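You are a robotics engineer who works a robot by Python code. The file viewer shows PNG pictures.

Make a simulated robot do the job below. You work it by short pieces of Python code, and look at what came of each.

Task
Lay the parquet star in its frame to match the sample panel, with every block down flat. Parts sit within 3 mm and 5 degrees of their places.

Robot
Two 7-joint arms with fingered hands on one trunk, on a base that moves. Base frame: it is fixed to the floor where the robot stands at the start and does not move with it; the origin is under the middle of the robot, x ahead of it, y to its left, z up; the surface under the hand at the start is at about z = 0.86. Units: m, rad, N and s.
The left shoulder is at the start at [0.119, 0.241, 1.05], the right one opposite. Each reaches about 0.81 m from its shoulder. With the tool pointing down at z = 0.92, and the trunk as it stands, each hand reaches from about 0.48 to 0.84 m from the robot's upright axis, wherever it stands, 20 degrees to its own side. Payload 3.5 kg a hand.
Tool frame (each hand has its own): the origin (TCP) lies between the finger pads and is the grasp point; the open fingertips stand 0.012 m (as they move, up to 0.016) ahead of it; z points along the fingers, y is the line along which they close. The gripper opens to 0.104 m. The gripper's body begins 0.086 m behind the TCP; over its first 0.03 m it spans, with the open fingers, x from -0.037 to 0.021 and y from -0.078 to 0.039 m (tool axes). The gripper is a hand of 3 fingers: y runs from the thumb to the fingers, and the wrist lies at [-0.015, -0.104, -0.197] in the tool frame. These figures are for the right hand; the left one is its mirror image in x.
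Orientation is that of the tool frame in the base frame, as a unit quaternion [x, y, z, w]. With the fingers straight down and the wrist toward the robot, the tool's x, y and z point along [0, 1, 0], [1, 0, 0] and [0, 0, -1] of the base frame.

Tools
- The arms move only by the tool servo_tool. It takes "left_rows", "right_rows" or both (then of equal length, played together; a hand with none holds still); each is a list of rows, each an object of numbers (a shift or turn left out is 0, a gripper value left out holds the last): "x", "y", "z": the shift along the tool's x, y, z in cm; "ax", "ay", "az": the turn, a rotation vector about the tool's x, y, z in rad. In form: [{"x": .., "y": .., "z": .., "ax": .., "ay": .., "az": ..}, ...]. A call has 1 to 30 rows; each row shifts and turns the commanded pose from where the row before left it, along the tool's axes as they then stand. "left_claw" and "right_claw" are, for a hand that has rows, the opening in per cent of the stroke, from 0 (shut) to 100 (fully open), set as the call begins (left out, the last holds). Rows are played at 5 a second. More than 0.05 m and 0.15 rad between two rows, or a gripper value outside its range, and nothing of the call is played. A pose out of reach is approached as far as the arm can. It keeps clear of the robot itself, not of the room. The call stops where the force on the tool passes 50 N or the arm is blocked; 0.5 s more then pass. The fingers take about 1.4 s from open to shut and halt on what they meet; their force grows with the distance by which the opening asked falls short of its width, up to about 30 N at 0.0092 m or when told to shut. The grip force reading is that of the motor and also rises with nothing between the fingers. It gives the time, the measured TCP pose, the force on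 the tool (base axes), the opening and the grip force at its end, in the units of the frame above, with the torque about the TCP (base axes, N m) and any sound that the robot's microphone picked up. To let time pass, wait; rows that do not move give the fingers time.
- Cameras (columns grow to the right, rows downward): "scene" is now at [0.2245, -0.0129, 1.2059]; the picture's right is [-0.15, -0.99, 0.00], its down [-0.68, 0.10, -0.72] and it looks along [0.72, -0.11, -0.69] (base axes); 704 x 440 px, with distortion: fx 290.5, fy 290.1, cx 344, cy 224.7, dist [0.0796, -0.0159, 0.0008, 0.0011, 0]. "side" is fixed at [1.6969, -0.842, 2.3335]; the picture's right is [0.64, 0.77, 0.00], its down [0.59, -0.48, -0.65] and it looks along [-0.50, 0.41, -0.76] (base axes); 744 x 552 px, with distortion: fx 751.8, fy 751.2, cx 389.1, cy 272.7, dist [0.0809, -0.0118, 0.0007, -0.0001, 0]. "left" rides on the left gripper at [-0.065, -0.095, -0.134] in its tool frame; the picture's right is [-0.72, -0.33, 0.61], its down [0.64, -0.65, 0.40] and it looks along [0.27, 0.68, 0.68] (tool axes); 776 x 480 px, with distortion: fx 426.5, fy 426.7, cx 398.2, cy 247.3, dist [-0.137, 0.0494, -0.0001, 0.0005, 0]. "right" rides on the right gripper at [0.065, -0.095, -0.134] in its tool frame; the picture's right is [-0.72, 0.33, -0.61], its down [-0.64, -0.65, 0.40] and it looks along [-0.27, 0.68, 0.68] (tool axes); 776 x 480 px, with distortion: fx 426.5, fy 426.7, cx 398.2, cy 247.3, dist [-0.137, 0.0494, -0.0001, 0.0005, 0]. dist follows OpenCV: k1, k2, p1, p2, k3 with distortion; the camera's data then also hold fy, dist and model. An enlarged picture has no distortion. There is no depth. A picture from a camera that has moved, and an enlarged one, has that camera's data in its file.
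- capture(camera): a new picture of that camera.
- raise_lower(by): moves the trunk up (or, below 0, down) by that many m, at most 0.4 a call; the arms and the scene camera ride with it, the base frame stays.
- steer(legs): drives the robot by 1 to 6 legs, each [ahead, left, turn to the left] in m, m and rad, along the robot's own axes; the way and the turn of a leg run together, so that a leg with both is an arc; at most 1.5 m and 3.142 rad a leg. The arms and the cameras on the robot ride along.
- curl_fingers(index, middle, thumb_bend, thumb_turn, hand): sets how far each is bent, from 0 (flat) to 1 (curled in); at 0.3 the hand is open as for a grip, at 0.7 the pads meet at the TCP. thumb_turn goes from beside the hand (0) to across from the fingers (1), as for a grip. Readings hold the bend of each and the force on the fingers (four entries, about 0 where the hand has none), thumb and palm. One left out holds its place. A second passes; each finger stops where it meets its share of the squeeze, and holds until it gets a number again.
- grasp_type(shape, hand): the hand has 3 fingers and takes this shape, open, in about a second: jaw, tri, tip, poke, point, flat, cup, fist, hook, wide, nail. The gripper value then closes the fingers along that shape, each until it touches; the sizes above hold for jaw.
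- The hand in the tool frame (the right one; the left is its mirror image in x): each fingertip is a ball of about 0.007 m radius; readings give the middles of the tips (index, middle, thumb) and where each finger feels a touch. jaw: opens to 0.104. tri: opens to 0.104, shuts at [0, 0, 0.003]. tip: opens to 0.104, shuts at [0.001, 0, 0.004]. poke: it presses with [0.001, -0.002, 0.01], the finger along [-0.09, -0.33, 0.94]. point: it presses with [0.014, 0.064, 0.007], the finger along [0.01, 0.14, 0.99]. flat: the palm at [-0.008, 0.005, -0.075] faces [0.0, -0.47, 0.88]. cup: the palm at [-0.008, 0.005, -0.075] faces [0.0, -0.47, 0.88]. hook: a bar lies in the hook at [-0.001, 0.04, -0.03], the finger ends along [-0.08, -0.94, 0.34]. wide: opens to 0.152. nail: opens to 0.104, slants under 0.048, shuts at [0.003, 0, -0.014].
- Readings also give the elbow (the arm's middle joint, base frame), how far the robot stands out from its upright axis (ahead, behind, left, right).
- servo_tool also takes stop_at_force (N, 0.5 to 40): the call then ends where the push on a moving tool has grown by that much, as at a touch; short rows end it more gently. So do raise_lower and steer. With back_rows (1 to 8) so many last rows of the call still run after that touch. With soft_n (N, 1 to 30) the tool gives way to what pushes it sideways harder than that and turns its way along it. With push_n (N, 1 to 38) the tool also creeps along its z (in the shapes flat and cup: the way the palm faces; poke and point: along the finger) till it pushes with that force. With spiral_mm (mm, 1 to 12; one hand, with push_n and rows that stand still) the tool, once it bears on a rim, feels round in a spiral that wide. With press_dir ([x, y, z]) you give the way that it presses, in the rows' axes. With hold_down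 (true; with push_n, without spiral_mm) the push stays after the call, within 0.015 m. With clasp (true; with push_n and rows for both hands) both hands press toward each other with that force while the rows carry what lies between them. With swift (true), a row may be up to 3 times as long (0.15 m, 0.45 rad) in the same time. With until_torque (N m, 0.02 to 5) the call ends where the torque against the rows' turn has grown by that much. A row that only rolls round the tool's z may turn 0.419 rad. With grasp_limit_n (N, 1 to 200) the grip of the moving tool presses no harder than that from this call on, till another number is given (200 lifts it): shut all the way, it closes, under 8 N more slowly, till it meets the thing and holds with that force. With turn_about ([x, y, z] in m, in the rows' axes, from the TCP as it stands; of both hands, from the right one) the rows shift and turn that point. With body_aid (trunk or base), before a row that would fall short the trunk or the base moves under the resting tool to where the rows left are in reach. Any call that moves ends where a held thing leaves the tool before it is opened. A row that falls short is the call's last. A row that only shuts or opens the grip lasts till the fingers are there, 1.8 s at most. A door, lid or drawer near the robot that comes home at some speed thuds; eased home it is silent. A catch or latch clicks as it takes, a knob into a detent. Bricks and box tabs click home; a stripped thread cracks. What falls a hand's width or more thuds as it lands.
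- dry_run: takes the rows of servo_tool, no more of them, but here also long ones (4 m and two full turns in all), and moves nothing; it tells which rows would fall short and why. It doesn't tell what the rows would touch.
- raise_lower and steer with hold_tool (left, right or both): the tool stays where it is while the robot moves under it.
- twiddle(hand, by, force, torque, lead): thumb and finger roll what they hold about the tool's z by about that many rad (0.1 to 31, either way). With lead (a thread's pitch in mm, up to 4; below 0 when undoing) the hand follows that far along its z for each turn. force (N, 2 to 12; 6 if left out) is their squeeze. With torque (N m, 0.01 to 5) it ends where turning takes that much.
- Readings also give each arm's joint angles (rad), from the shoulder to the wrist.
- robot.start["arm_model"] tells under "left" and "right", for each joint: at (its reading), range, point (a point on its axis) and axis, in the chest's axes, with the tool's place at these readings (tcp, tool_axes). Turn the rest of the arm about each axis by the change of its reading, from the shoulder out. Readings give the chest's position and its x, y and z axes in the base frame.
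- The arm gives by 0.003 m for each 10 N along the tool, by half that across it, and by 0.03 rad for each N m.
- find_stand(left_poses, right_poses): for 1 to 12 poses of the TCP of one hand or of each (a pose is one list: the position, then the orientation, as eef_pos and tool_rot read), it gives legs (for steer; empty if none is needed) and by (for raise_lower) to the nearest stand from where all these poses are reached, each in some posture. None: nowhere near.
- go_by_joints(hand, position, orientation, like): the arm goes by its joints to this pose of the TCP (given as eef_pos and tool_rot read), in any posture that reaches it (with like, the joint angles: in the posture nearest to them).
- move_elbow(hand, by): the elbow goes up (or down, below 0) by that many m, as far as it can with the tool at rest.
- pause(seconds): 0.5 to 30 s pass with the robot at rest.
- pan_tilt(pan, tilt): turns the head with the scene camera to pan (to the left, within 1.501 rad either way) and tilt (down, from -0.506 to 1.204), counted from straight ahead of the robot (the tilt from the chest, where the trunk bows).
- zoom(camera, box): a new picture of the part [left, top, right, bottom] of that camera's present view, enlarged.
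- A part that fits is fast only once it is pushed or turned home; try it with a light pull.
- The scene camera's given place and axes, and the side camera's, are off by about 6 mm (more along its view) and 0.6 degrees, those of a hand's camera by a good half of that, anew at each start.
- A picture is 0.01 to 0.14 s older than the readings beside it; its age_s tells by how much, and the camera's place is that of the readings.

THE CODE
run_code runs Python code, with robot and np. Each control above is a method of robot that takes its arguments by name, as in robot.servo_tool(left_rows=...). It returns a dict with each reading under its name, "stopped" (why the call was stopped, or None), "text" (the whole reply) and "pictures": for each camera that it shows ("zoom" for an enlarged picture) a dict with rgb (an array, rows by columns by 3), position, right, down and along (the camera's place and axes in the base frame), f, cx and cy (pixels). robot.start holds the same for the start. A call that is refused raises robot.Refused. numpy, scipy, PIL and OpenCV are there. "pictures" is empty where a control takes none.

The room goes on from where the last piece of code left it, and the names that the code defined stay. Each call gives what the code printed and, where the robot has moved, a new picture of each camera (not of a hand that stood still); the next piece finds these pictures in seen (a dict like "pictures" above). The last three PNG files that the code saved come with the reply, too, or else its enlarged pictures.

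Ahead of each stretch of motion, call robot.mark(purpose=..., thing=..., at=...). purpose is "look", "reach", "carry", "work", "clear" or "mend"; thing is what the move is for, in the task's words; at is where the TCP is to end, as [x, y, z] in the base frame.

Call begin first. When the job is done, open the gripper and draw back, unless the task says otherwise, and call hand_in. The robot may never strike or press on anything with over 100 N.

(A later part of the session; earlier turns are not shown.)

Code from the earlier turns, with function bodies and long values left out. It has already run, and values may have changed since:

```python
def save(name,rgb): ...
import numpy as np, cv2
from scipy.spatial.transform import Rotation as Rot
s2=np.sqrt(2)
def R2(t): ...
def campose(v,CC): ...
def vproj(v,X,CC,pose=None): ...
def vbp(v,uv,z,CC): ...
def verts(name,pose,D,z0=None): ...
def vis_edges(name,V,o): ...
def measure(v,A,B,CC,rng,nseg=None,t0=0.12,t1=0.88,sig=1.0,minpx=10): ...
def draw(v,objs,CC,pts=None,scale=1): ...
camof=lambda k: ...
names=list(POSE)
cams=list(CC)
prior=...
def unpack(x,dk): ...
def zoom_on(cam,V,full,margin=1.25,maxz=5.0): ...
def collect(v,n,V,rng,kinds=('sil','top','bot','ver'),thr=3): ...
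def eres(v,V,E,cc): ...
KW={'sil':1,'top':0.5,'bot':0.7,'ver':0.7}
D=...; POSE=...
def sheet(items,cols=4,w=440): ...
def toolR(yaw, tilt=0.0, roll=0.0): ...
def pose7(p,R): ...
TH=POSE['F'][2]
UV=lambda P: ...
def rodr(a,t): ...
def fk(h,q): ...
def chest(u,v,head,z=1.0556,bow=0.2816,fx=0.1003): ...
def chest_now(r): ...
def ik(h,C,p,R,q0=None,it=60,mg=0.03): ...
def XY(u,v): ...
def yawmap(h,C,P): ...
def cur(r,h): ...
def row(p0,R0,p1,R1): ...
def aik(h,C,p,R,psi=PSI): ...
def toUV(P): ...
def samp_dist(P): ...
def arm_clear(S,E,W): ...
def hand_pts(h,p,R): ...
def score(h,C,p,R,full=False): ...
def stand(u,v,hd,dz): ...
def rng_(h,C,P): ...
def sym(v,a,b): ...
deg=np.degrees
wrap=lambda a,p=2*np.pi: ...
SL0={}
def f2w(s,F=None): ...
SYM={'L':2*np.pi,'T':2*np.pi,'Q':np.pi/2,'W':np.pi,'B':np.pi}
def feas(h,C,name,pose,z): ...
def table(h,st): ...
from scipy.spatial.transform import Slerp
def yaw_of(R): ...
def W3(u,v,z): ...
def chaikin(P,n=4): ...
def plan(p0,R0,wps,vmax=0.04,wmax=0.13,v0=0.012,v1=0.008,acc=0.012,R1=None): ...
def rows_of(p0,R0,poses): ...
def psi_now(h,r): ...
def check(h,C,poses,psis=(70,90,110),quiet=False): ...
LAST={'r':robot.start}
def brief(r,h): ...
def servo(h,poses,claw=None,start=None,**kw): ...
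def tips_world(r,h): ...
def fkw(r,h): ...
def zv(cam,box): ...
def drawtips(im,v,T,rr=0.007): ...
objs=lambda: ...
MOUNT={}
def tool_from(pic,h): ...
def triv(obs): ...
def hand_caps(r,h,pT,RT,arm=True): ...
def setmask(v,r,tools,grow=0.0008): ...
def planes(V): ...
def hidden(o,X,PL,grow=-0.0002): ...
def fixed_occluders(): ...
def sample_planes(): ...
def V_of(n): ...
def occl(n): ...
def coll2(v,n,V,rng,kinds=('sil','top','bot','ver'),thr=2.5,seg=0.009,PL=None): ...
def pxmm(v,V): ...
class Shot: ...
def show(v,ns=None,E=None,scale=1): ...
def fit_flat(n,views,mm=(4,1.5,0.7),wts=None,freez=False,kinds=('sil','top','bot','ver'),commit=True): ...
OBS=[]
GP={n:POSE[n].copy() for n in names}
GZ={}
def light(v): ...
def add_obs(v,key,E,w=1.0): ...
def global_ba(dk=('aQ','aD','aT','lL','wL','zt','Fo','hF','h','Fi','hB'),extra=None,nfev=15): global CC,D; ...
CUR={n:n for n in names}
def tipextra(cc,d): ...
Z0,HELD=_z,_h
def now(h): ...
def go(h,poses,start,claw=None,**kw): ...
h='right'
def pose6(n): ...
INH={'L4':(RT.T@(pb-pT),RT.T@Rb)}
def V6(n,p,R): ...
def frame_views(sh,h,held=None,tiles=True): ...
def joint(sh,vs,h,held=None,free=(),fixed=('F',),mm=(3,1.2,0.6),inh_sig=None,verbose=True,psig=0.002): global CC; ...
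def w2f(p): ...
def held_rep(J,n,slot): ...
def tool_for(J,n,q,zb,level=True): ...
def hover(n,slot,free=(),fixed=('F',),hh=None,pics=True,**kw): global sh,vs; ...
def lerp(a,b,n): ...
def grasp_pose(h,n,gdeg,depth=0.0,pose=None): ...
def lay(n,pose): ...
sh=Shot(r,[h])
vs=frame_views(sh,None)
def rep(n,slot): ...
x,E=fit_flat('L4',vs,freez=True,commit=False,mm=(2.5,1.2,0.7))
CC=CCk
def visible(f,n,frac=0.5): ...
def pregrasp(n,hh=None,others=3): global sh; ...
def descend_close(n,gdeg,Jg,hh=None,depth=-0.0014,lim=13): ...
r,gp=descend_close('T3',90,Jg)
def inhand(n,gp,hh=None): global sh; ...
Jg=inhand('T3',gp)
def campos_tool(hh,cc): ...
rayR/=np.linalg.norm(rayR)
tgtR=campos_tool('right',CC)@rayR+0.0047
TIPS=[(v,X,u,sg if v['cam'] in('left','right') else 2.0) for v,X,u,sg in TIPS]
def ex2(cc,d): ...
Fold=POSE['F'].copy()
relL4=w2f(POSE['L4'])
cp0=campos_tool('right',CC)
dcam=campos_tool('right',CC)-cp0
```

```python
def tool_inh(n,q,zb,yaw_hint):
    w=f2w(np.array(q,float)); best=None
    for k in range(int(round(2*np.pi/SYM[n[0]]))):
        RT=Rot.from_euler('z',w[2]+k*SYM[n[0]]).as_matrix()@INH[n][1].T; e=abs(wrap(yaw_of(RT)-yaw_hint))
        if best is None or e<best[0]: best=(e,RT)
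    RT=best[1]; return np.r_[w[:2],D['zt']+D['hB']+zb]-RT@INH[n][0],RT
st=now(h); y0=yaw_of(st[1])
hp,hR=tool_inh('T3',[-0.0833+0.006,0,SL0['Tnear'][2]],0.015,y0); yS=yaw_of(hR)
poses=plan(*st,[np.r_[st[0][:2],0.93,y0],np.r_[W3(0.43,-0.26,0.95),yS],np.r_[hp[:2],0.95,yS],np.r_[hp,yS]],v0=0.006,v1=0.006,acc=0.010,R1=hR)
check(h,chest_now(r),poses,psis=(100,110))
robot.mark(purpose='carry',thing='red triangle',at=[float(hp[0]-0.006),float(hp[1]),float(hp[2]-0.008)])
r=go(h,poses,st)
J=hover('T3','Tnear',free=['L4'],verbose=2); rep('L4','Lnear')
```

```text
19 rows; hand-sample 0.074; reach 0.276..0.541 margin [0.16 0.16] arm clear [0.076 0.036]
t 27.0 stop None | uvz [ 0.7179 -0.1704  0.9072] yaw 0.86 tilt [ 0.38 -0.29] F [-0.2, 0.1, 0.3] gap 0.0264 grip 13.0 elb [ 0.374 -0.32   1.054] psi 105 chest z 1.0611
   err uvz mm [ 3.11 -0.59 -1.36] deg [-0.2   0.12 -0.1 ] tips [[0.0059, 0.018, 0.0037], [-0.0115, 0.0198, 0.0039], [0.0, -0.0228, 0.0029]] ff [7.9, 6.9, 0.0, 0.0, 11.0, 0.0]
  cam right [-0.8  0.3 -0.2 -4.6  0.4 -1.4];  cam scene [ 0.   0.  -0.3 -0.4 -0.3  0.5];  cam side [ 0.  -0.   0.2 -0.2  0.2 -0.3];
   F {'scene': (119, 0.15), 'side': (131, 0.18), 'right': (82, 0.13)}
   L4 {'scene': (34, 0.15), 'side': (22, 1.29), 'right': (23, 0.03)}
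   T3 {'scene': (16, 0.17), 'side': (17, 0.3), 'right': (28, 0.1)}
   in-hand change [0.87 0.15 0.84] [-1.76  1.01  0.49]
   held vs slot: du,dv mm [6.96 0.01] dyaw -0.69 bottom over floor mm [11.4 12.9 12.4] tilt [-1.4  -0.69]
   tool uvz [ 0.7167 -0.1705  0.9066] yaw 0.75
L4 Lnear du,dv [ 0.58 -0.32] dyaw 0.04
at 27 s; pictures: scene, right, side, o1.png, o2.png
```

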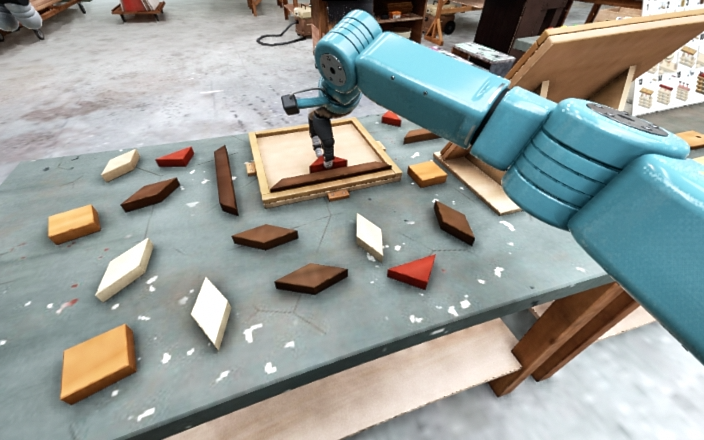

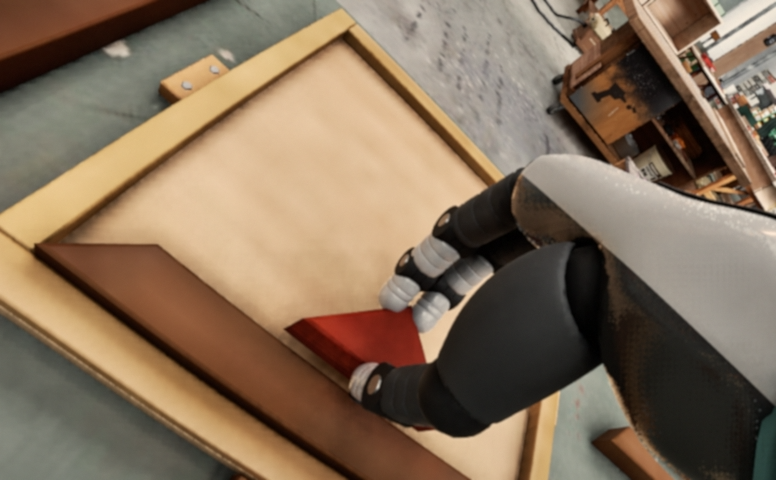

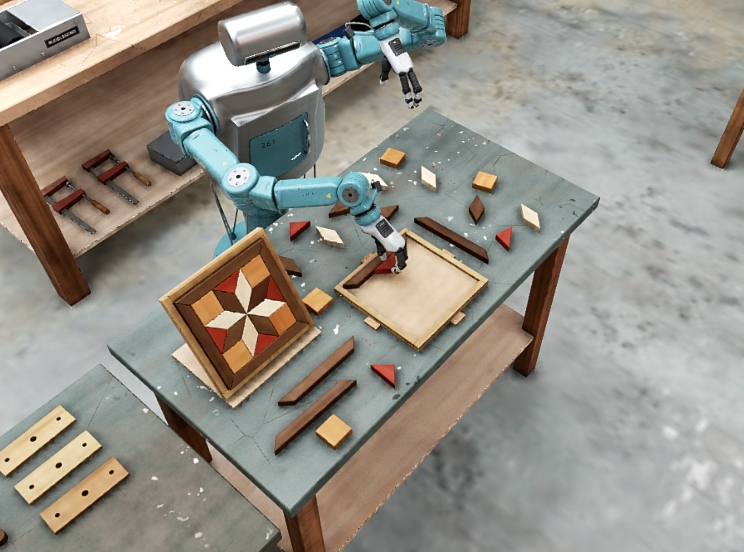

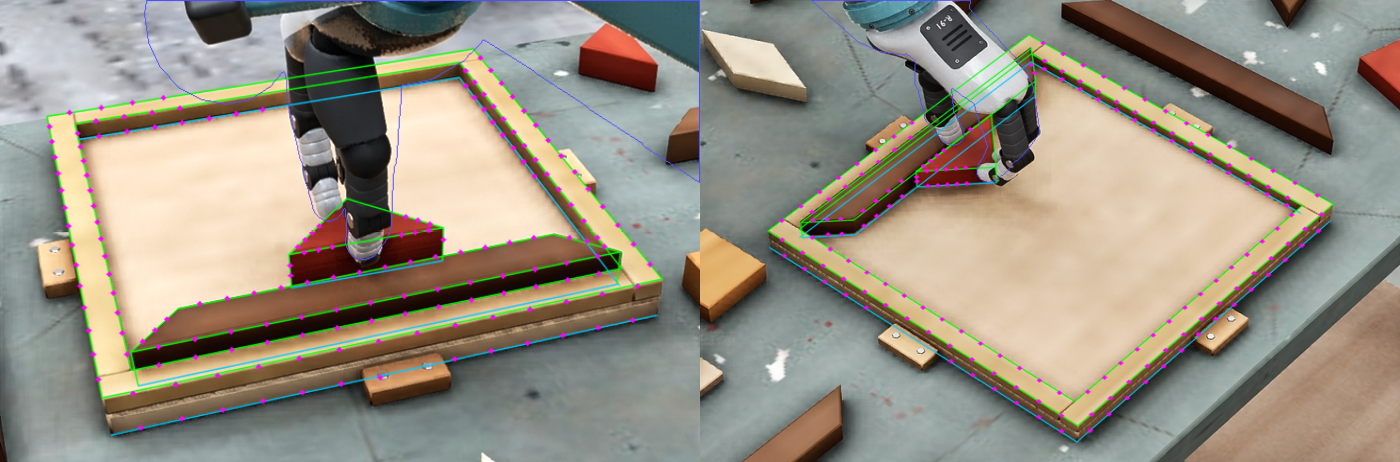

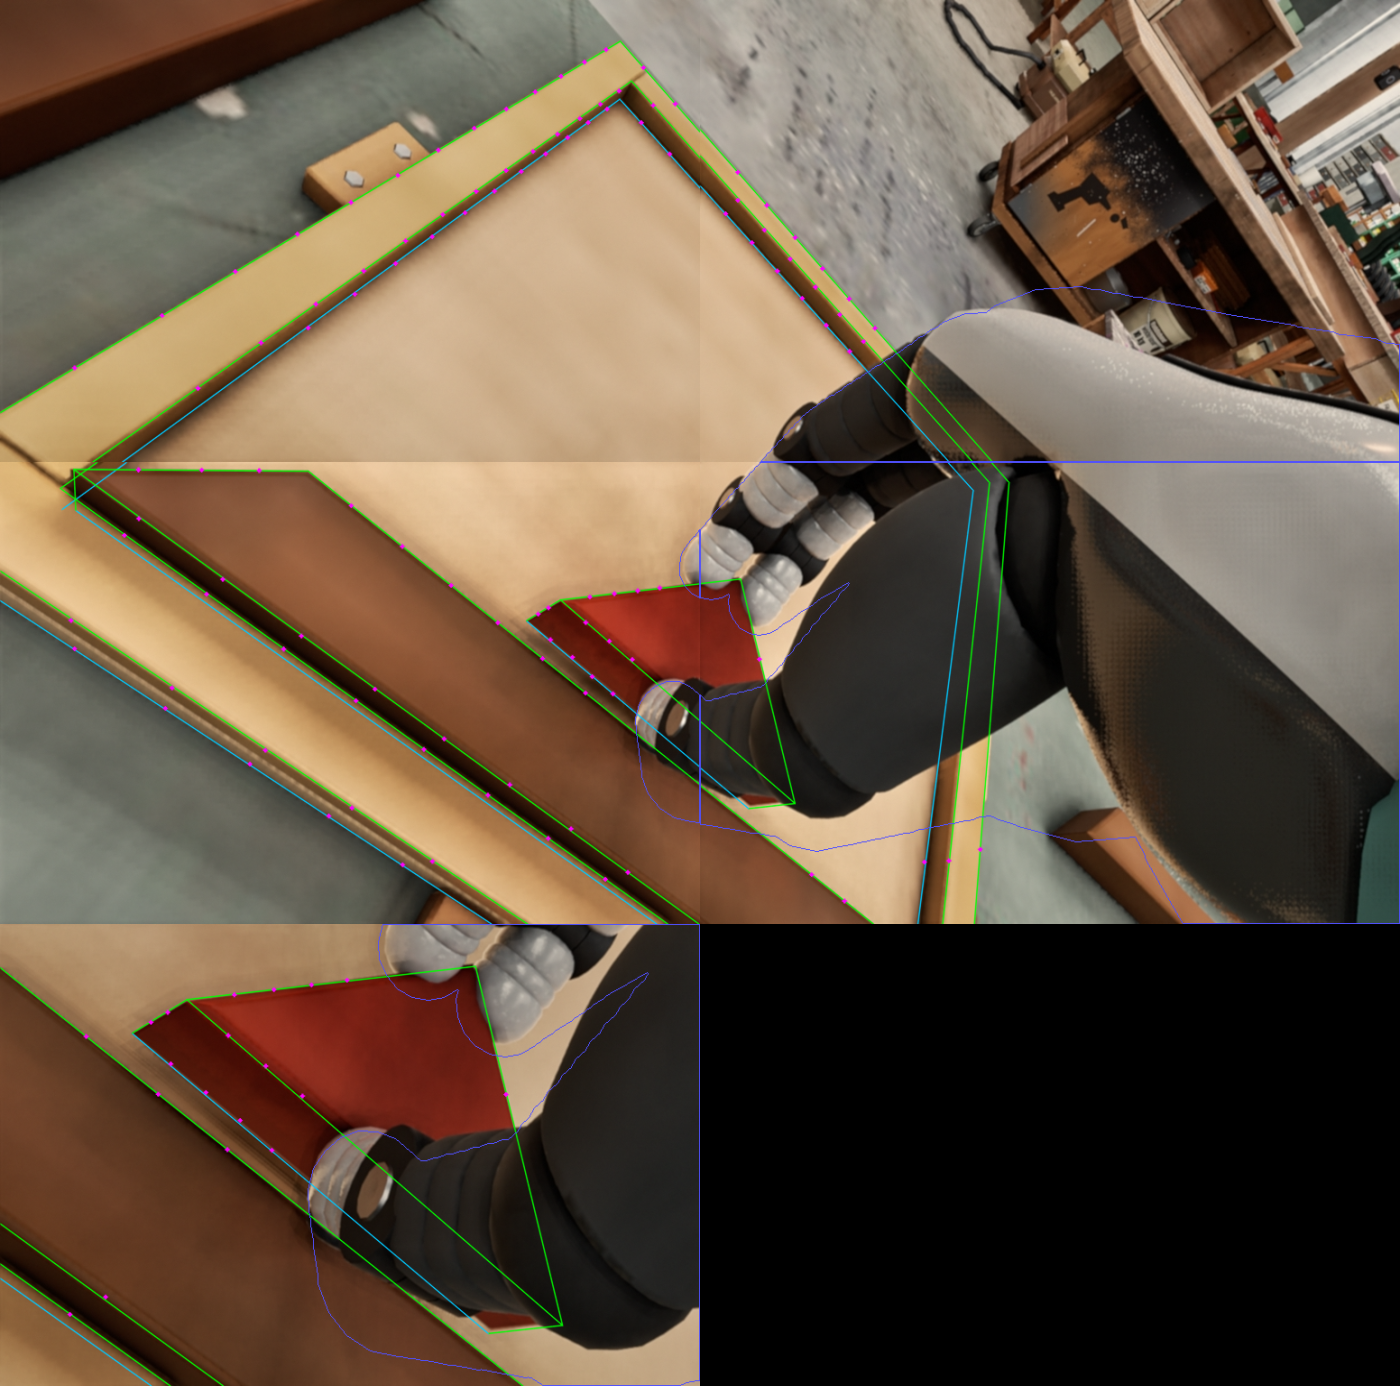

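```python
CCk=CC; CC=J['cc']
for kinds in(('sil','top','bot','ver'),('sil',),('sil','top')):
    x,E=fit_flat('L4',vs[:6],freez=True,commit=False,mm=(2.5,1.5,0.8),kinds=kinds); print(w2f(x[:3])[:2]*1000,(D['hB']+x[3])*1000)
CC=CCk
a=zv('right',[0,200,130,280]); b=zv('scene',[270,125,390,200])
CC=J['cc']; T=J['tool'][0]+np.array(r['right_fingertips'])@J['tool'][1].T
save('o1.png',np.vstack([a['rgb'],show(a,['F','L4'])])); save('o2.png',np.vstack([b['rgb'],drawtips(show(b,['L4','T3']),b,T)]))
c_=zv('side',[330,230,430,300]); save('o3.png',np.vstack([c_['rgb'],drawtips(show(c_,['L4','T3']),c_,T)])); CC=CCk
```

```text
L4 moved mm [-0.76 -0.03] deg -0.17 dz 0.87 pts [35, 29, 0, 0, 16, 1] med mm [0.15 0.14  nan  nan 0.16 0.44]
[-108.7801   -0.3485] 11.640533223631094
L4 moved mm [-0.7  -0.75] deg -0.20 dz 0.80 pts [20, 9, 0, 0, 10, 1] med mm [0.07 0.12  nan  nan 0.21 0.44]
[-108.7205   -1.0743] 11.56919317215182
L4 moved mm [-0.72 -0.13] deg -0.19 dz 0.84 pts [35, 21, 0, 0, 18, 1] med mm [0.16 0.16  nan  nan 0.15 0.42]
[-108.7375   -0.4547] 11.607363121343333
at 27 s; pictures: o1.png, o2.png, o3.png
```

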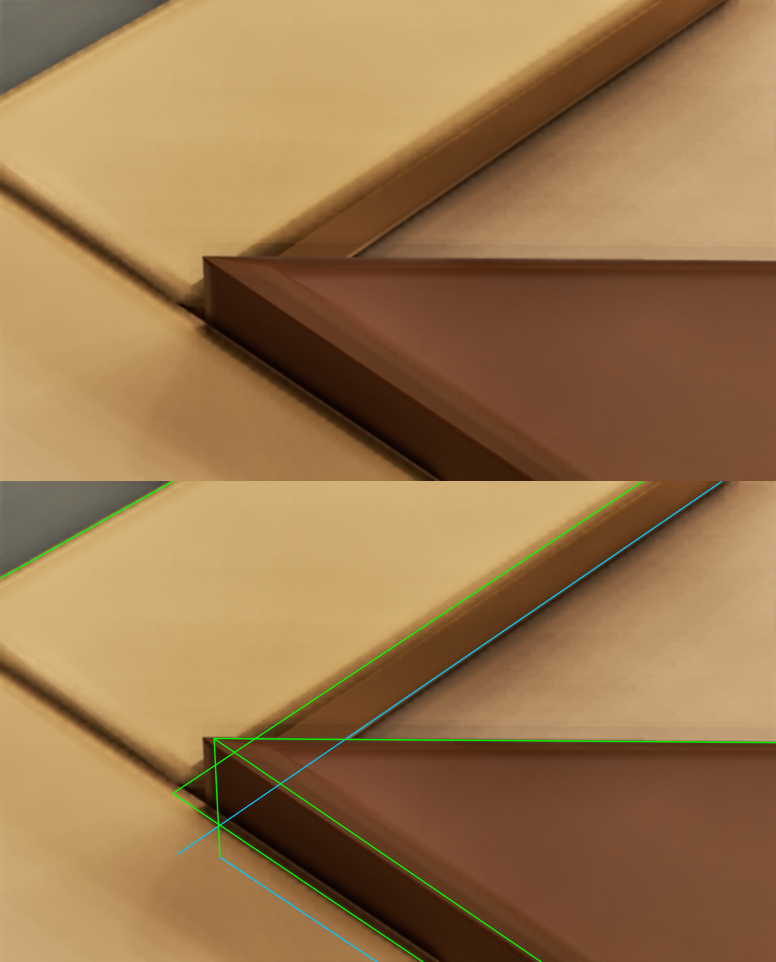

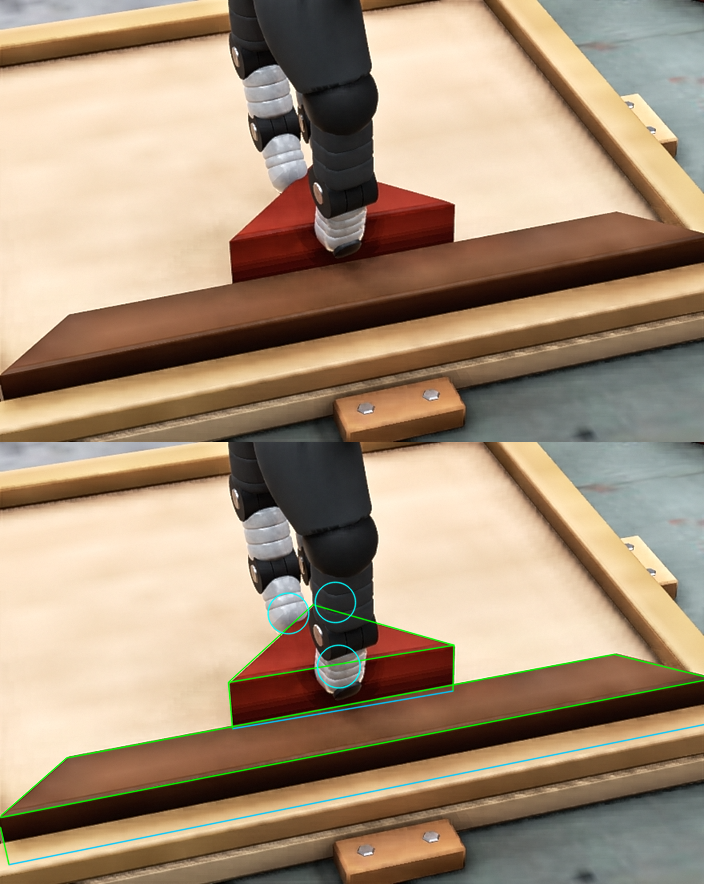

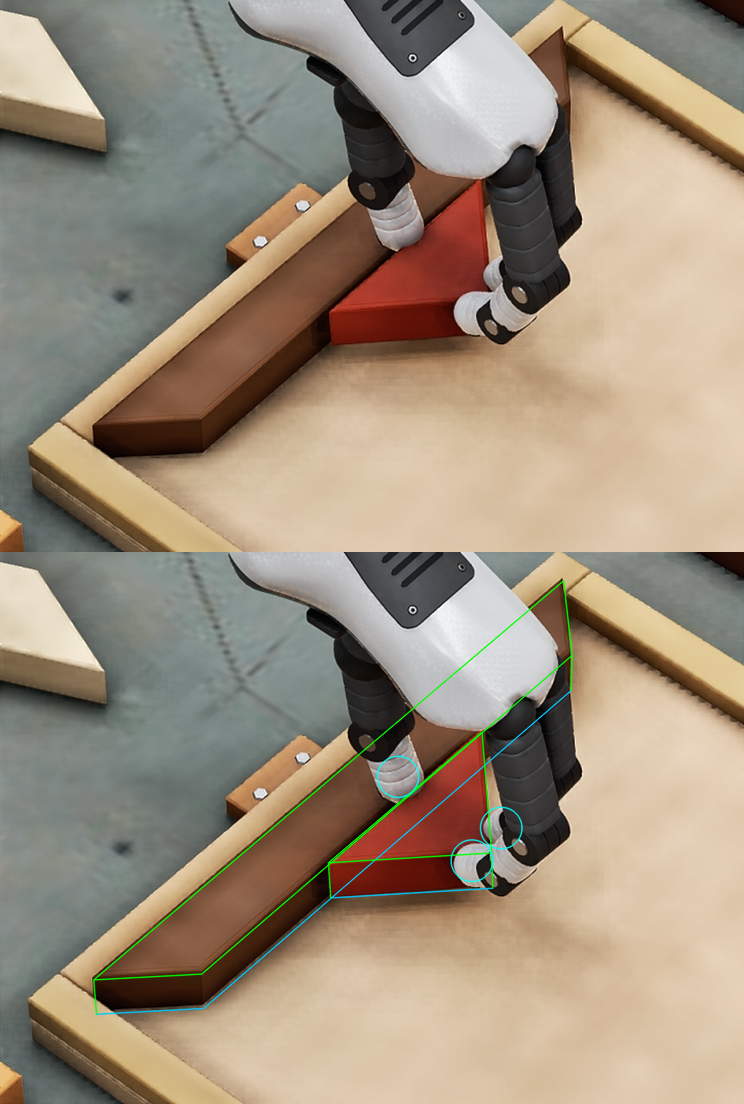

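```python
lib4=r'''
RHO=0.0012
_coll2=coll2
def round_fix(v,V,E,rho):
    o,Rc=campose(v,CC); out=[]
    for i,j,k,t,uv,g in E:
        X=V[i]+t*(V[j]-V[i]); d=V[j]-V[i]; d/=np.linalg.norm(d)
        if k=='sil' or (k=='bot' and i<8):
            n=np.cross(d,X-o); n/=np.linalg.norm(n); n*=np.sign(n[2])*(1 if k=='sil' else -1)
            e=rho*(abs(n[2])+np.linalg.norm(n[:2])-1)*(1 if k=='sil' else 0.5); a=vproj(v,np.array([X,X+e*n]),CC,(o,Rc)); uv=uv+a[1]-a[0]
        out.append((i,j,k,t,uv,g))
    return out
def coll2(v,n,V,rng,*a,**k):
    E=_coll2(v,n,V,rng,*a,**k)
    return round_fix(v,V,E,RHO) if n=='F' else E
def shot_id(v): return (v['cam'],)+tuple(np.round(v['o'],4))
SN={'scene':[.0005]*3+[.0012]*3,'side':[1e-5]*6,'left':[.0007]*3+[.003]*3,'right':[.0007]*3+[.003]*3}
def ba2(OBS,dk,extra=None,nfev=15,commit=True,verbose=True):
    global CC,D
    from scipy.optimize._numdiff import approx_derivative,group_columns
    keys=sorted({o[1] for o in OBS}); shots=sorted({shot_id(o[0]) for o in OBS}); nd=len(dk)
    ki={k:24+nd+3*i for i,k in enumerate(keys)}; b0=24+nd+3*len(keys); si={s:b0+6*i for i,s in enumerate(shots)}
    sig=np.concatenate([SN[s[0]] for s in shots]); ids=[si[shot_id(o[0])] for o in OBS]
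    def un(x):
        d=dict(D); d.update(zip(dk,x[24:24+nd])); return {c:x[6*i:6*i+6] for i,c in enumerate(cams)},d
    def f(x):
        cc,d=un(x); VV={k:verts('F' if k=='F' else k[:2],x[ki[k]:ki[k]+3],d,d['zt']+(d['hL'] if GZ.get(k) else 0)) for k in keys}
        out=[eres(v,VV[k],E,{v['cam']:cc[v['cam']]+x[j:j+6]})*w for (v,k,E,w),j in zip(OBS,ids)]
        out+=[np.tile(x[b0:]/sig/2,4)]+[cc[c]/prior[c] for c in cams]
        if extra: out.append(extra(cc,d))
        return np.concatenate(out)
    x0=np.concatenate([CC[c] for c in cams]+[[D[k] for k in dk]]+[GP[k] for k in keys]+[SX.get(s,np.zeros(6)) for s in shots]); m=len(f(x0))
    Sp=np.zeros((m,len(x0)),np.int8); i=0
    for (v,k,E,w),j in zip(OBS,ids):
        ci=6*cams.index(v['cam']); s_=slice(i,i+len(E)); Sp[s_,ci:ci+6]=1; Sp[s_,24:24+nd]=1; Sp[s_,ki[k]:ki[k]+3]=1; Sp[s_,j:j+6]=1; i+=len(E)
    ne=i
    for rep_ in range(4): Sp[i+np.arange(len(sig)),b0+np.arange(len(sig))]=1; i+=len(sig)
    Sp[i:,:24+nd]=1
    from scipy.sparse import csc_matrix
    Sp=csc_matrix(Sp); gr=group_columns(Sp)
    jac=lambda x: approx_derivative(f,x,method='2-point',abs_step=1e-7,sparsity=(Sp,gr)).toarray()
    x=x0.copy()
    for it in range(nfev):
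        r_=f(x); Jm=jac(x); w=1/np.sqrt(1+r_**2); w[ne:]=1; H=Jm.T@(Jm*w[:,None]); dx=-np.linalg.solve(H+1e-3*np.eye(len(x)),Jm.T@(w*r_)); x+=dx
        if np.abs(dx).max()<2e-5: break
    r_=f(x); cc,d=un(x.copy()); sd=np.sqrt(np.diag(np.linalg.pinv(H)))
    if commit:
        CC,D=cc,d
        for k in keys: GP[k]=x[ki[k]:ki[k]+3].copy()
        for s in shots: SX[s]=x[si[s]:si[s]+6].copy()
    if verbose:
        for i,c_ in enumerate(cams): print(c_,(cc[c_]*1000).round(1),'+-',(sd[6*i:6*i+6]*1000).round(1))
    print({k:round(float(a)*1000,2) for k,a in d.items()},'cost %.1f'%np.sum(2*(np.sqrt(1+r_[:ne]**2)-1)),ne,'its',it)
    return x
'''
open('lib4.py','w').write(lib4); SX={}; exec(lib4)
D['hL']=0.0116; Z0['L4']=D['hL']; POSE['L4']=x[:3].copy()
def store(J,keymap,OB):
    for v,n,E,w,kk in J['L']:
        if n in keymap and len(E)>=2: OB.append((light(v),keymap[n],E,w))
RHO=0.0
Ja=joint(sh,vs,h,'T3',free=['L4'],verbose=False,mm=(2,1.0))
GP['L4f']=POSE['L4'].copy(); GZ['L4f']=True; CUR['L4']='L4f'
OB=[]; store(Ja,{'F':'F','L4':'L4f'},OB)
def reweight(v,k,E):
    V=verts('F' if k=='F' else k[:2],GP[k],D); o,Rc=campose(v,CC)
    kk=v['f']/np.array([((V[e[0]]+e[3]*(V[e[1]]-V[e[0]]))-o)@Rc[2] for e in E])/1000
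    return np.array([KW[e[2]] for e in E])/kk/np.sqrt(0.15**2+(0.35/kk)**2)*(0.7 if k=='F' else 1)
OB0=[(v,k,E,reweight(v,k,E)) for v,k,E,w in OBS]+OB
dk=('aQ','aD','aT','lL','wL','zt','Fo','hF','h','Fi','hB','hL')
def with_rho(OBx,rho): return [(v,k,round_fix(v,verts('F',GP['F'],D),E,rho) if k=='F' else E,w) for v,k,E,w in OBx]
for rho in(0,0.001,0.0015,0.002,0.003):
    print(rho); ba2(with_rho(OB0,rho),dk,extra=ex2,commit=False,verbose=False)
```

```text
0
{'aQ': 55.31, 'aD': 55.19, 'aT': 55.07, 'lL': 216.25, 'wL': 25.47, 'h': 18.09, 'zt': 860.43, 'Fo': 274.25, 'Fi': 244.22, 'hF': 20.22, 'hB': 10.61, 'hL': 11.9} cost 975.2 2073 its 5
0.001
{'aQ': 55.32, 'aD': 55.19, 'aT': 55.08, 'lL': 216.29, 'wL': 25.48, 'h': 18.11, 'zt': 860.35, 'Fo': 274.6, 'Fi': 243.98, 'hF': 20.62, 'hB': 10.78, 'hL': 11.92} cost 1019.7 2073 its 5
0.0015
{'aQ': 55.32, 'aD': 55.2, 'aT': 55.08, 'lL': 216.31, 'wL': 25.48, 'h': 18.12, 'zt': 860.32, 'Fo': 274.78, 'Fi': 243.86, 'hF': 20.81, 'hB': 10.87, 'hL': 11.93} cost 1052.0 2073 its 5
0.002
{'aQ': 55.33, 'aD': 55.2, 'aT': 55.08, 'lL': 216.33, 'wL': 25.48, 'h': 18.12, 'zt': 860.28, 'Fo': 274.96, 'Fi': 243.73, 'hF': 21.01, 'hB': 10.97, 'hL': 11.94} cost 1090.0 2073 its 5
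0.003
{'aQ': 55.34, 'aD': 55.21, 'aT': 55.09, 'lL': 216.36, 'wL': 25.49, 'h': 18.14, 'zt': 860.19, 'Fo': 275.34, 'Fi': 243.48, 'hF': 21.4, 'hB': 11.16, 'hL': 11.96} cost 1180.4 2073 its 5
at 27 s; pictures: none, as the robot has not moved
```

```python
RHO=0.0
relT=None
ba2(OB0,dk,extra=ex2)
for n in names:
    if n!='T3': POSE[n]=GP[CUR[n]].copy()
Z0['L4']=D['hL']
lib5=r'''
def FLOOR(): return D['zt']+D['hL']
def lay(n,pose): POSE[n]=np.array(pose,float); Z0[n]=D['hL']; HELD.pop(n,None)
def tool_for(J,n,q,zb,level=True):
    w=f2w(np.array(q,float)); y=np.arctan2(J['Rb'][1,0],J['Rb'][0,0]); y1=y+wrap(w[2]-y,SYM[n[0]])
    Rb=Rot.from_euler('z',y1).as_matrix(); pb=np.r_[w[:2],FLOOR()+zb]
    if not level: Rb=Rot.from_euler('z',y1-y).as_matrix()@J['Rb']
    RT=Rb@J['inh'][1].T; return pb-RT@J['inh'][0],RT
def tool_inh(n,q,zb,yaw_hint):
    w=f2w(np.array(q,float)); best=None
    for k in range(int(round(2*np.pi/SYM[n[0]]))):
        RT=Rot.from_euler('z',w[2]+k*SYM[n[0]]).as_matrix()@INH[n][1].T; e=abs(wrap(yaw_of(RT)-yaw_hint))
        if best is None or e<best[0]: best=(e,RT)
    RT=best[1]; return np.r_[w[:2],FLOOR()+zb]-RT@INH[n][0],RT
def held_q(J): return w2f([J['pb'][0],J['pb'][1],np.arctan2(J['Rb'][1,0],J['Rb'][0,0])])
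def held_rep(J,n,slot):
    Rb=J['Rb']; e=held_q(J)-SL0[slot]
    z=(J['VV'][n][len(J['VV'][n])//2:,2]-FLOOR())*1000
    print('   held vs slot: du,dv mm',(e[:2]*1000).round(2),'dyaw %.2f'%deg(wrap(e[2],SYM[n[0]])),'bottom over floor mm',z.round(1),'tilt',deg(np.r_[Rb[:2,2]@R2(POSE['F'][2])]).round(2),'inh',(J['inh'][0]*1000).round(1))
    if 'tool' in J: print('   tool uvz',toUV(J['tool'][0])[0],'yaw %.2f'%deg(wrap(yaw_of(J['tool'][1])-TH)))
'''
open('lib5.py','w').write(lib5); exec(lib5)
J=joint(sh,vs,h,'T3',free=['L4'],verbose=2); held_rep(J,'T3','Tnear'); rep('L4','Lnear'); INH['T3']=J['inh']
uT=w2f(POSE['L4'])[0]+D['wL']/2+D['aT']/s2/3; print('contact at',uT)
qq=lambda du:[uT+du,0,SL0['Tnear'][2]]
poses=[tool_for(J,'T3',qq(du),z) for du,z in((0.0045,0.0115),(0.002,0.0105),(0.0012,0.0095),(0.001,0.0085),(0.001,0.0075),(0.001,0.0065),(0.001,0.0055))]
r=go(h,poses,J['tool'],stop_at_force=2.5)
J=hover('T3','Tnear',free=['L4'],verbose=2); rep('L4','Lnear')
```

```text
scene [ 0.7  4.2  6.6  5.1 -3.1  9.2] +- [0.7 0.6 0.6 0.8 1.1 1.1]
side [ 4.9 -1.2  4.3 -4.2 -4.4 -0.2] +- [1.8 0.9 2.5 0.3 0.9 1. ]
left [-2.5  2.9 -6.7 -4.1  2.6  2.1] +- [0.5 0.5 0.9 2.  2.1 2.3]
right [-3.1 -1.5  0.7  5.7 -0.3  0.6] +- [0.4 0.4 0.1 1.6 1.7 1.8]
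{'aQ': 55.31, 'aD': 55.19, 'aT': 55.07, 'lL': 216.25, 'wL': 25.47, 'h': 18.09, 'zt': 860.43, 'Fo': 274.25, 'Fi': 244.22, 'hF': 20.22, 'hB': 10.61, 'hL': 11.9} cost 975.2 2073 its 5
  cam right [-0.2  0.9 -0.5 -3.4 -0.6  0.6];  cam scene [-0.4 -0.5 -0.  -1.  -0.1  0.5];  cam side [ 0.  -0.   0.1 -0.1  0.1 -0.2];
   F {'scene': (120, 0.22), 'side': (131, 0.15), 'right': (82, 0.13)}
   L4 {'scene': (34, 0.14), 'side': (26, 0.07), 'right': (22, 0.04)}
   T3 {'scene': (16, 0.12), 'side': (17, 0.17), 'right': (28, 0.07)}
   in-hand change [-0.09 -0.08 -0.35] [ 0.35 -0.07 -0.4 ]
   held vs slot: du,dv mm [6.7  0.18] dyaw -0.37 bottom over floor mm [10.5 11.8 11.5] tilt [-1.09 -0.75] inh [-3.2 -3.1 23.3]
   tool uvz [ 0.7164 -0.1709  0.9069] yaw 0.73
L4 Lnear du,dv [-0.27 -0.4 ] dyaw -0.01
contact at -0.08315633960921251
t 28.4 stop stopped in row 5 (right hand): the held thing left the tool; the commanded pose is now the measured one | uvz [ 0.7118 -0.1717  0.9054] yaw 1.24 tilt [ 1.22 -1.05] F [-0.3, -0.1, -0.1] gap 0.0078 grip 0.0 elb [ 0.373 -0.321  1.055] psi 104 chest z 1.0611
   err uvz mm [ 1.46 -0.95  4.46] deg [ 0.08 -0.41  0.14] tips [[0.0061, 0.01, 0.0034], [-0.0115, 0.0103, 0.0045], [-0.0001, -0.0121, 0.0027]] ff [0.0, 0.0, 0.0, 0.1, 0.0, 0.0]
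  cam right [-1.4  1.  -0.5  1.   0.8  0.7];  cam scene [ 0.2 -0.4 -0.2 -0.9 -1.   0.6];  cam side [ 0.  -0.   0.1 -0.   0.1 -0.2];
   F {'scene': (113, 0.17), 'side': (132, 0.18), 'right': (85, 0.14)}
   L4 {'scene': (33, 0.17), 'side': (29, 0.09), 'right': (23, 0.13)}
   T3 {'scene': (2, 0.62), 'side': (19, 0.19), 'right': (6, 0.08)}
   in-hand change [-1.98  2.24  2.38] [ 0.8   0.11 -1.16]
   held vs slot: du,dv mm [ 2.83 -2.43] dyaw 1.27 bottom over floor mm [6.7 6.6 6.9] tilt [ 0.33 -0.15] inh [-5.1 -0.9 25.7]
   tool uvz [ 0.7105 -0.1712  0.9046] yaw 1.23
L4 Lnear du,dv [-0.43 -0.32] dyaw -0.03
at 29 s; pictures: scene, right, side, o1.png, o2.png
```

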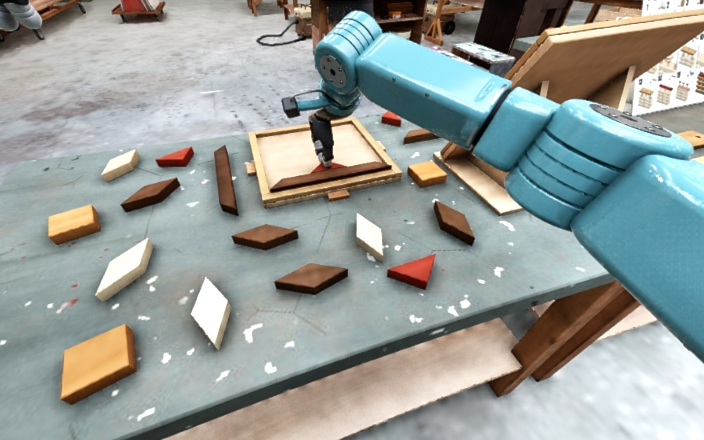

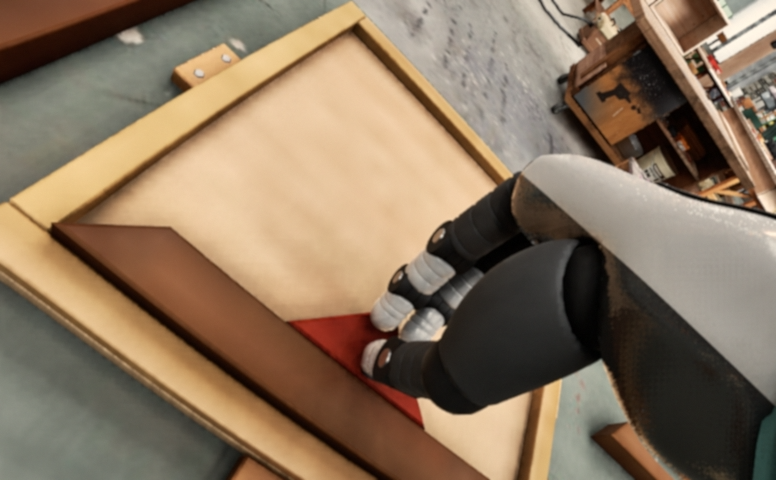

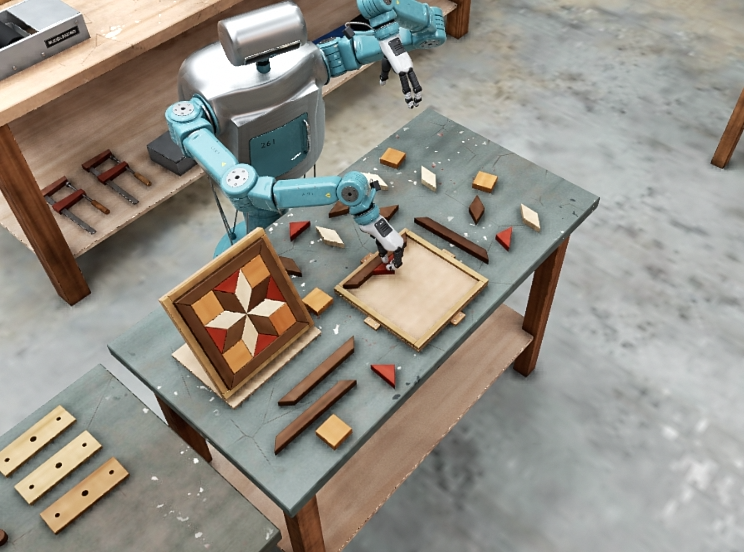

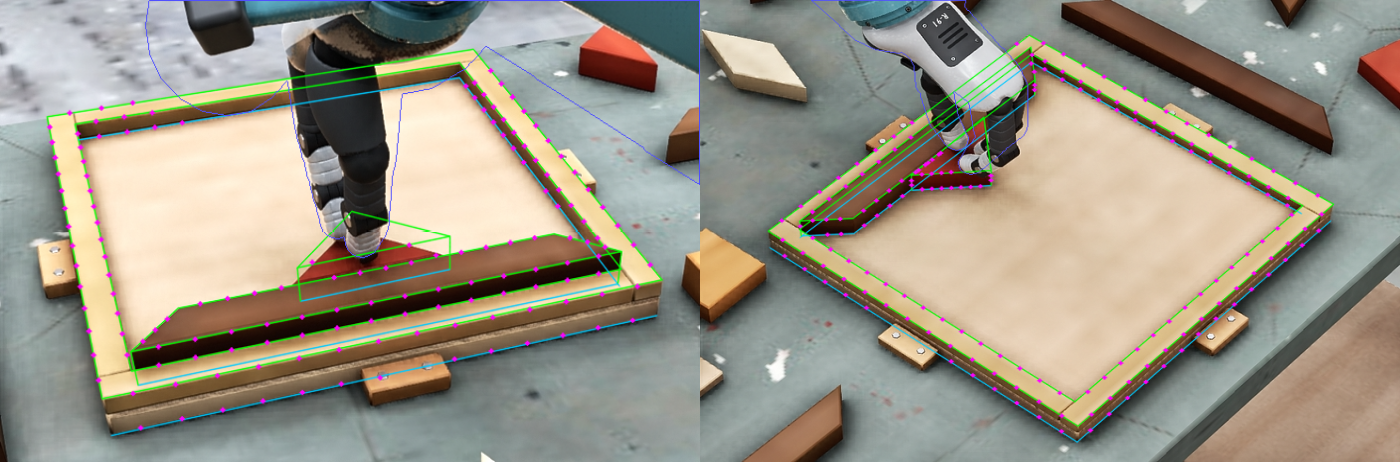

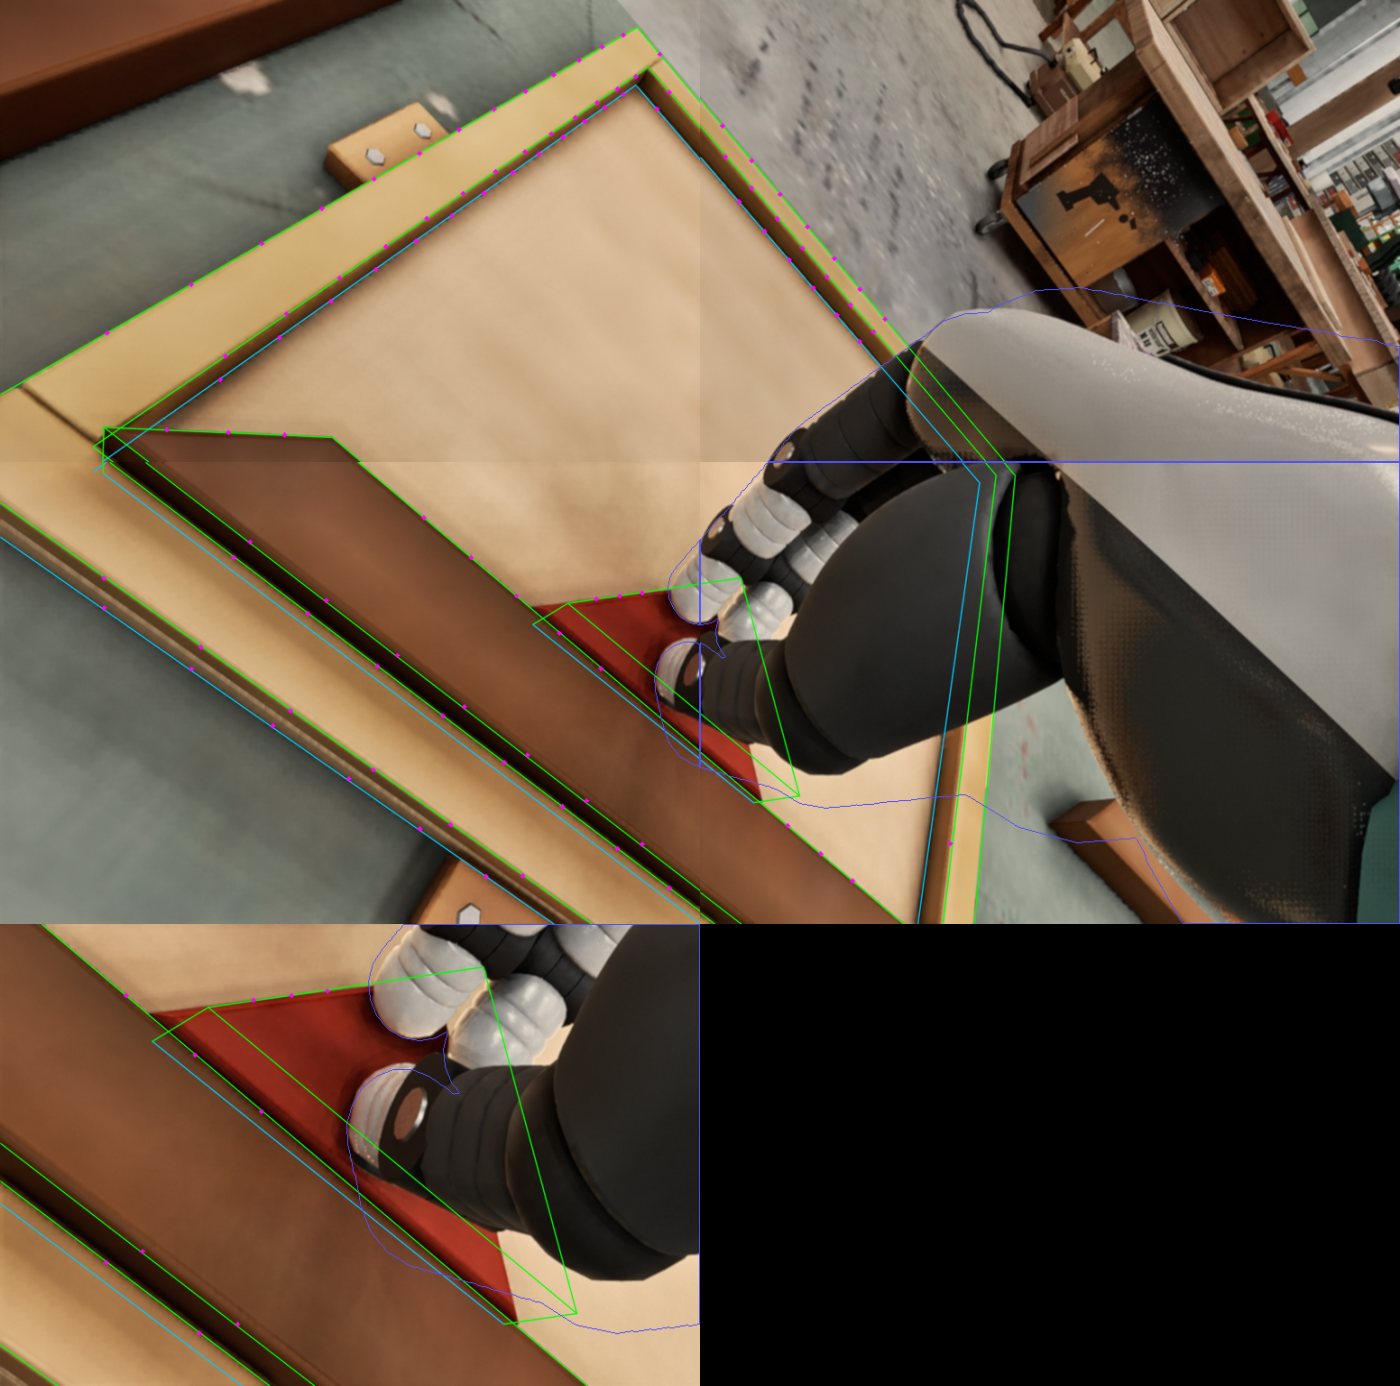

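```python
lay('T3',f2w(np.array([uT+0.001,0,SL0['Tnear'][2]])))
J1=joint(sh,vs,h,free=['L4','T3'],verbose=2,mm=(3,2.5,1.2,0.6),psig=0.003); rep('L4','Lnear'); rep('T3','Tnear'); print('contact du',(uT-SL0['Tnear'][0])*1000)
save('o1.png',sheet(J1['ims'][:2]+J1['ims'][-1:],2,700))
```

```text
cam right [ 0.3  1.  -1.2 -0.1 -3.8  0.5];  cam scene [-0.3 -0.6 -0.  -1.  -0.4  0.6];  cam side [ 0.  -0.   0.1 -0.1  0.1 -0.2];
   F {'scene': (113, 0.25), 'side': (132, 0.17), 'right': (83, 0.15)}
   L4 {'scene': (34, 0.12), 'side': (29, 0.11), 'right': (23, 0.08)}
   T3 {'scene': (19, 0.14), 'side': (19, 0.07), 'right': (20, 0.04)}
L4 Lnear du,dv [-0.28 -0.53] dyaw -0.04
T3 Tnear du,dv [-0.59  1.93] dyaw 0.42
contact du -0.7563396092125085
at 29 s; pictures: o1.png
```

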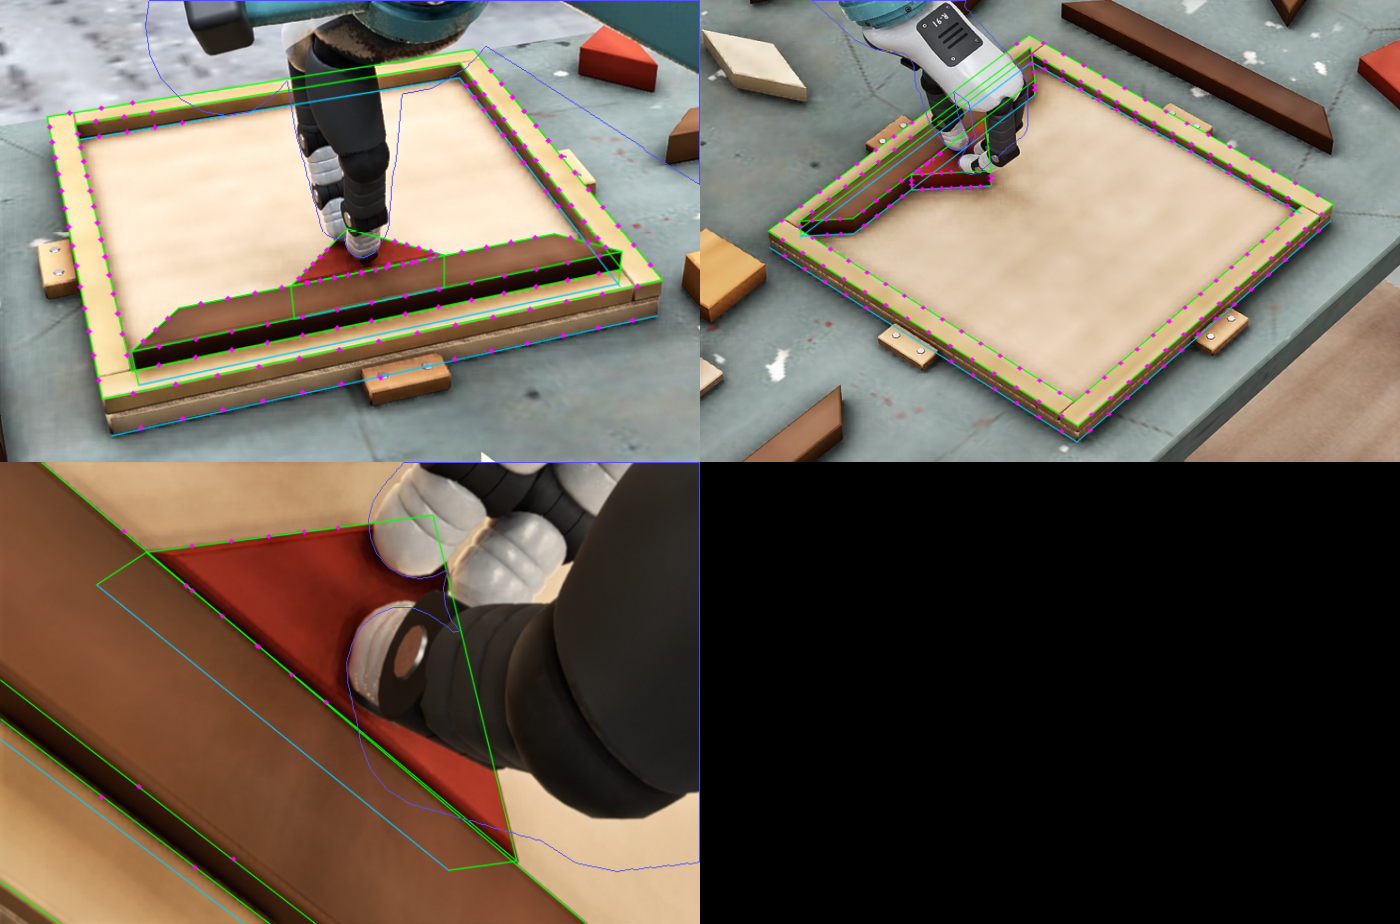

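```python
st=J1['tool']; cT=POSE['T3'][:2]
tp=np.r_[cT+XY(0.0045,0.0022),st[0][2]]; Rt=toolR(TH)
robot.mark(purpose='mend',thing='red triangle',at=[float(tp[0]),float(tp[1]),0.902])
poses=[(tp+[0,0,0.0003],Rt)]+[(tp-[0,0,z],Rt) for z in(0.001,0.002,0.003,0.004,0.005,0.006)]
r=go(h,poses,st,stop_at_force=2.5)
print(r.get('right_touch'))
def look(free,fixed=('F',),hh=None,mm=(2.5,1.2,0.6),pics=True,psig=0.002,verbose=1):
    global sh,vs
    hh=hh or h; sh=Shot(LAST['r'],[hh]); vs=frame_views(sh,hh); Jl=joint(sh,vs,hh,free=free,fixed=fixed,mm=mm,verbose=verbose,psig=psig)
    for n in free: rep(n,SLOT[n])
    if 'tool' in Jl: print('   tool uvz',toUV(Jl['tool'][0])[0],'over floor %.1f'%((Jl['tool'][0][2]-FLOOR())*1000))
    k=sum(v['cam'] in('scene','side') for v in vs)
    save('o1.png',sheet(Jl['ims'][:k],2,700))
    if pics and len(vs)>k: save('o2.png',sheet(Jl['ims'][k:],2,700))
    return Jl
SLOT={'L4':'Lnear','T3':'Tnear'}
J1=look(['L4','T3'],pics=False)
```

```text
t 30.1 stop stopped in row 5 (right hand): the force on the tool changed by as much as was asked; the commanded pose now lies on the row's line, as far along as the tool got | uvz [ 0.7098 -0.1695  0.9041] yaw 0.18 tilt [-0.06 -0.01] F [0.4, -0.6, 0.8] gap 0.0001 grip 13.6 elb [ 0.371 -0.325  1.051] psi 105 chest z 1.0611
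   err uvz mm [-0.56  0.83  4.5 ] deg [ 0.   -0.06  0.18] tips [[0.0056, 0.0029, 0.0044], [-0.0121, 0.0009, 0.002], [-0.0006, -0.0042, 0.002]] ff [0.1, 0.0, 0.0, 0.0, 0.1, 0.0]
None
  cam right [ 1.2 -0.2  0.3 -1.2 -1.8  1.1];  cam scene [-0.2 -0.5 -0.1 -0.9 -0.3  0.7];  cam side [ 0.  -0.   0.1 -0.1  0.1 -0.2];
   F {'scene': (109, 0.22), 'side': (132, 0.19), 'right': (83, 0.13)}
L4 Lnear du,dv [-0.33 -0.44] dyaw -0.03
T3 Tnear du,dv [-0.51  1.93] dyaw 0.59
   tool uvz [ 0.7102 -0.1702  0.9044] over floor 32.1
at 30 s; pictures: scene, right, side, o1.png
```

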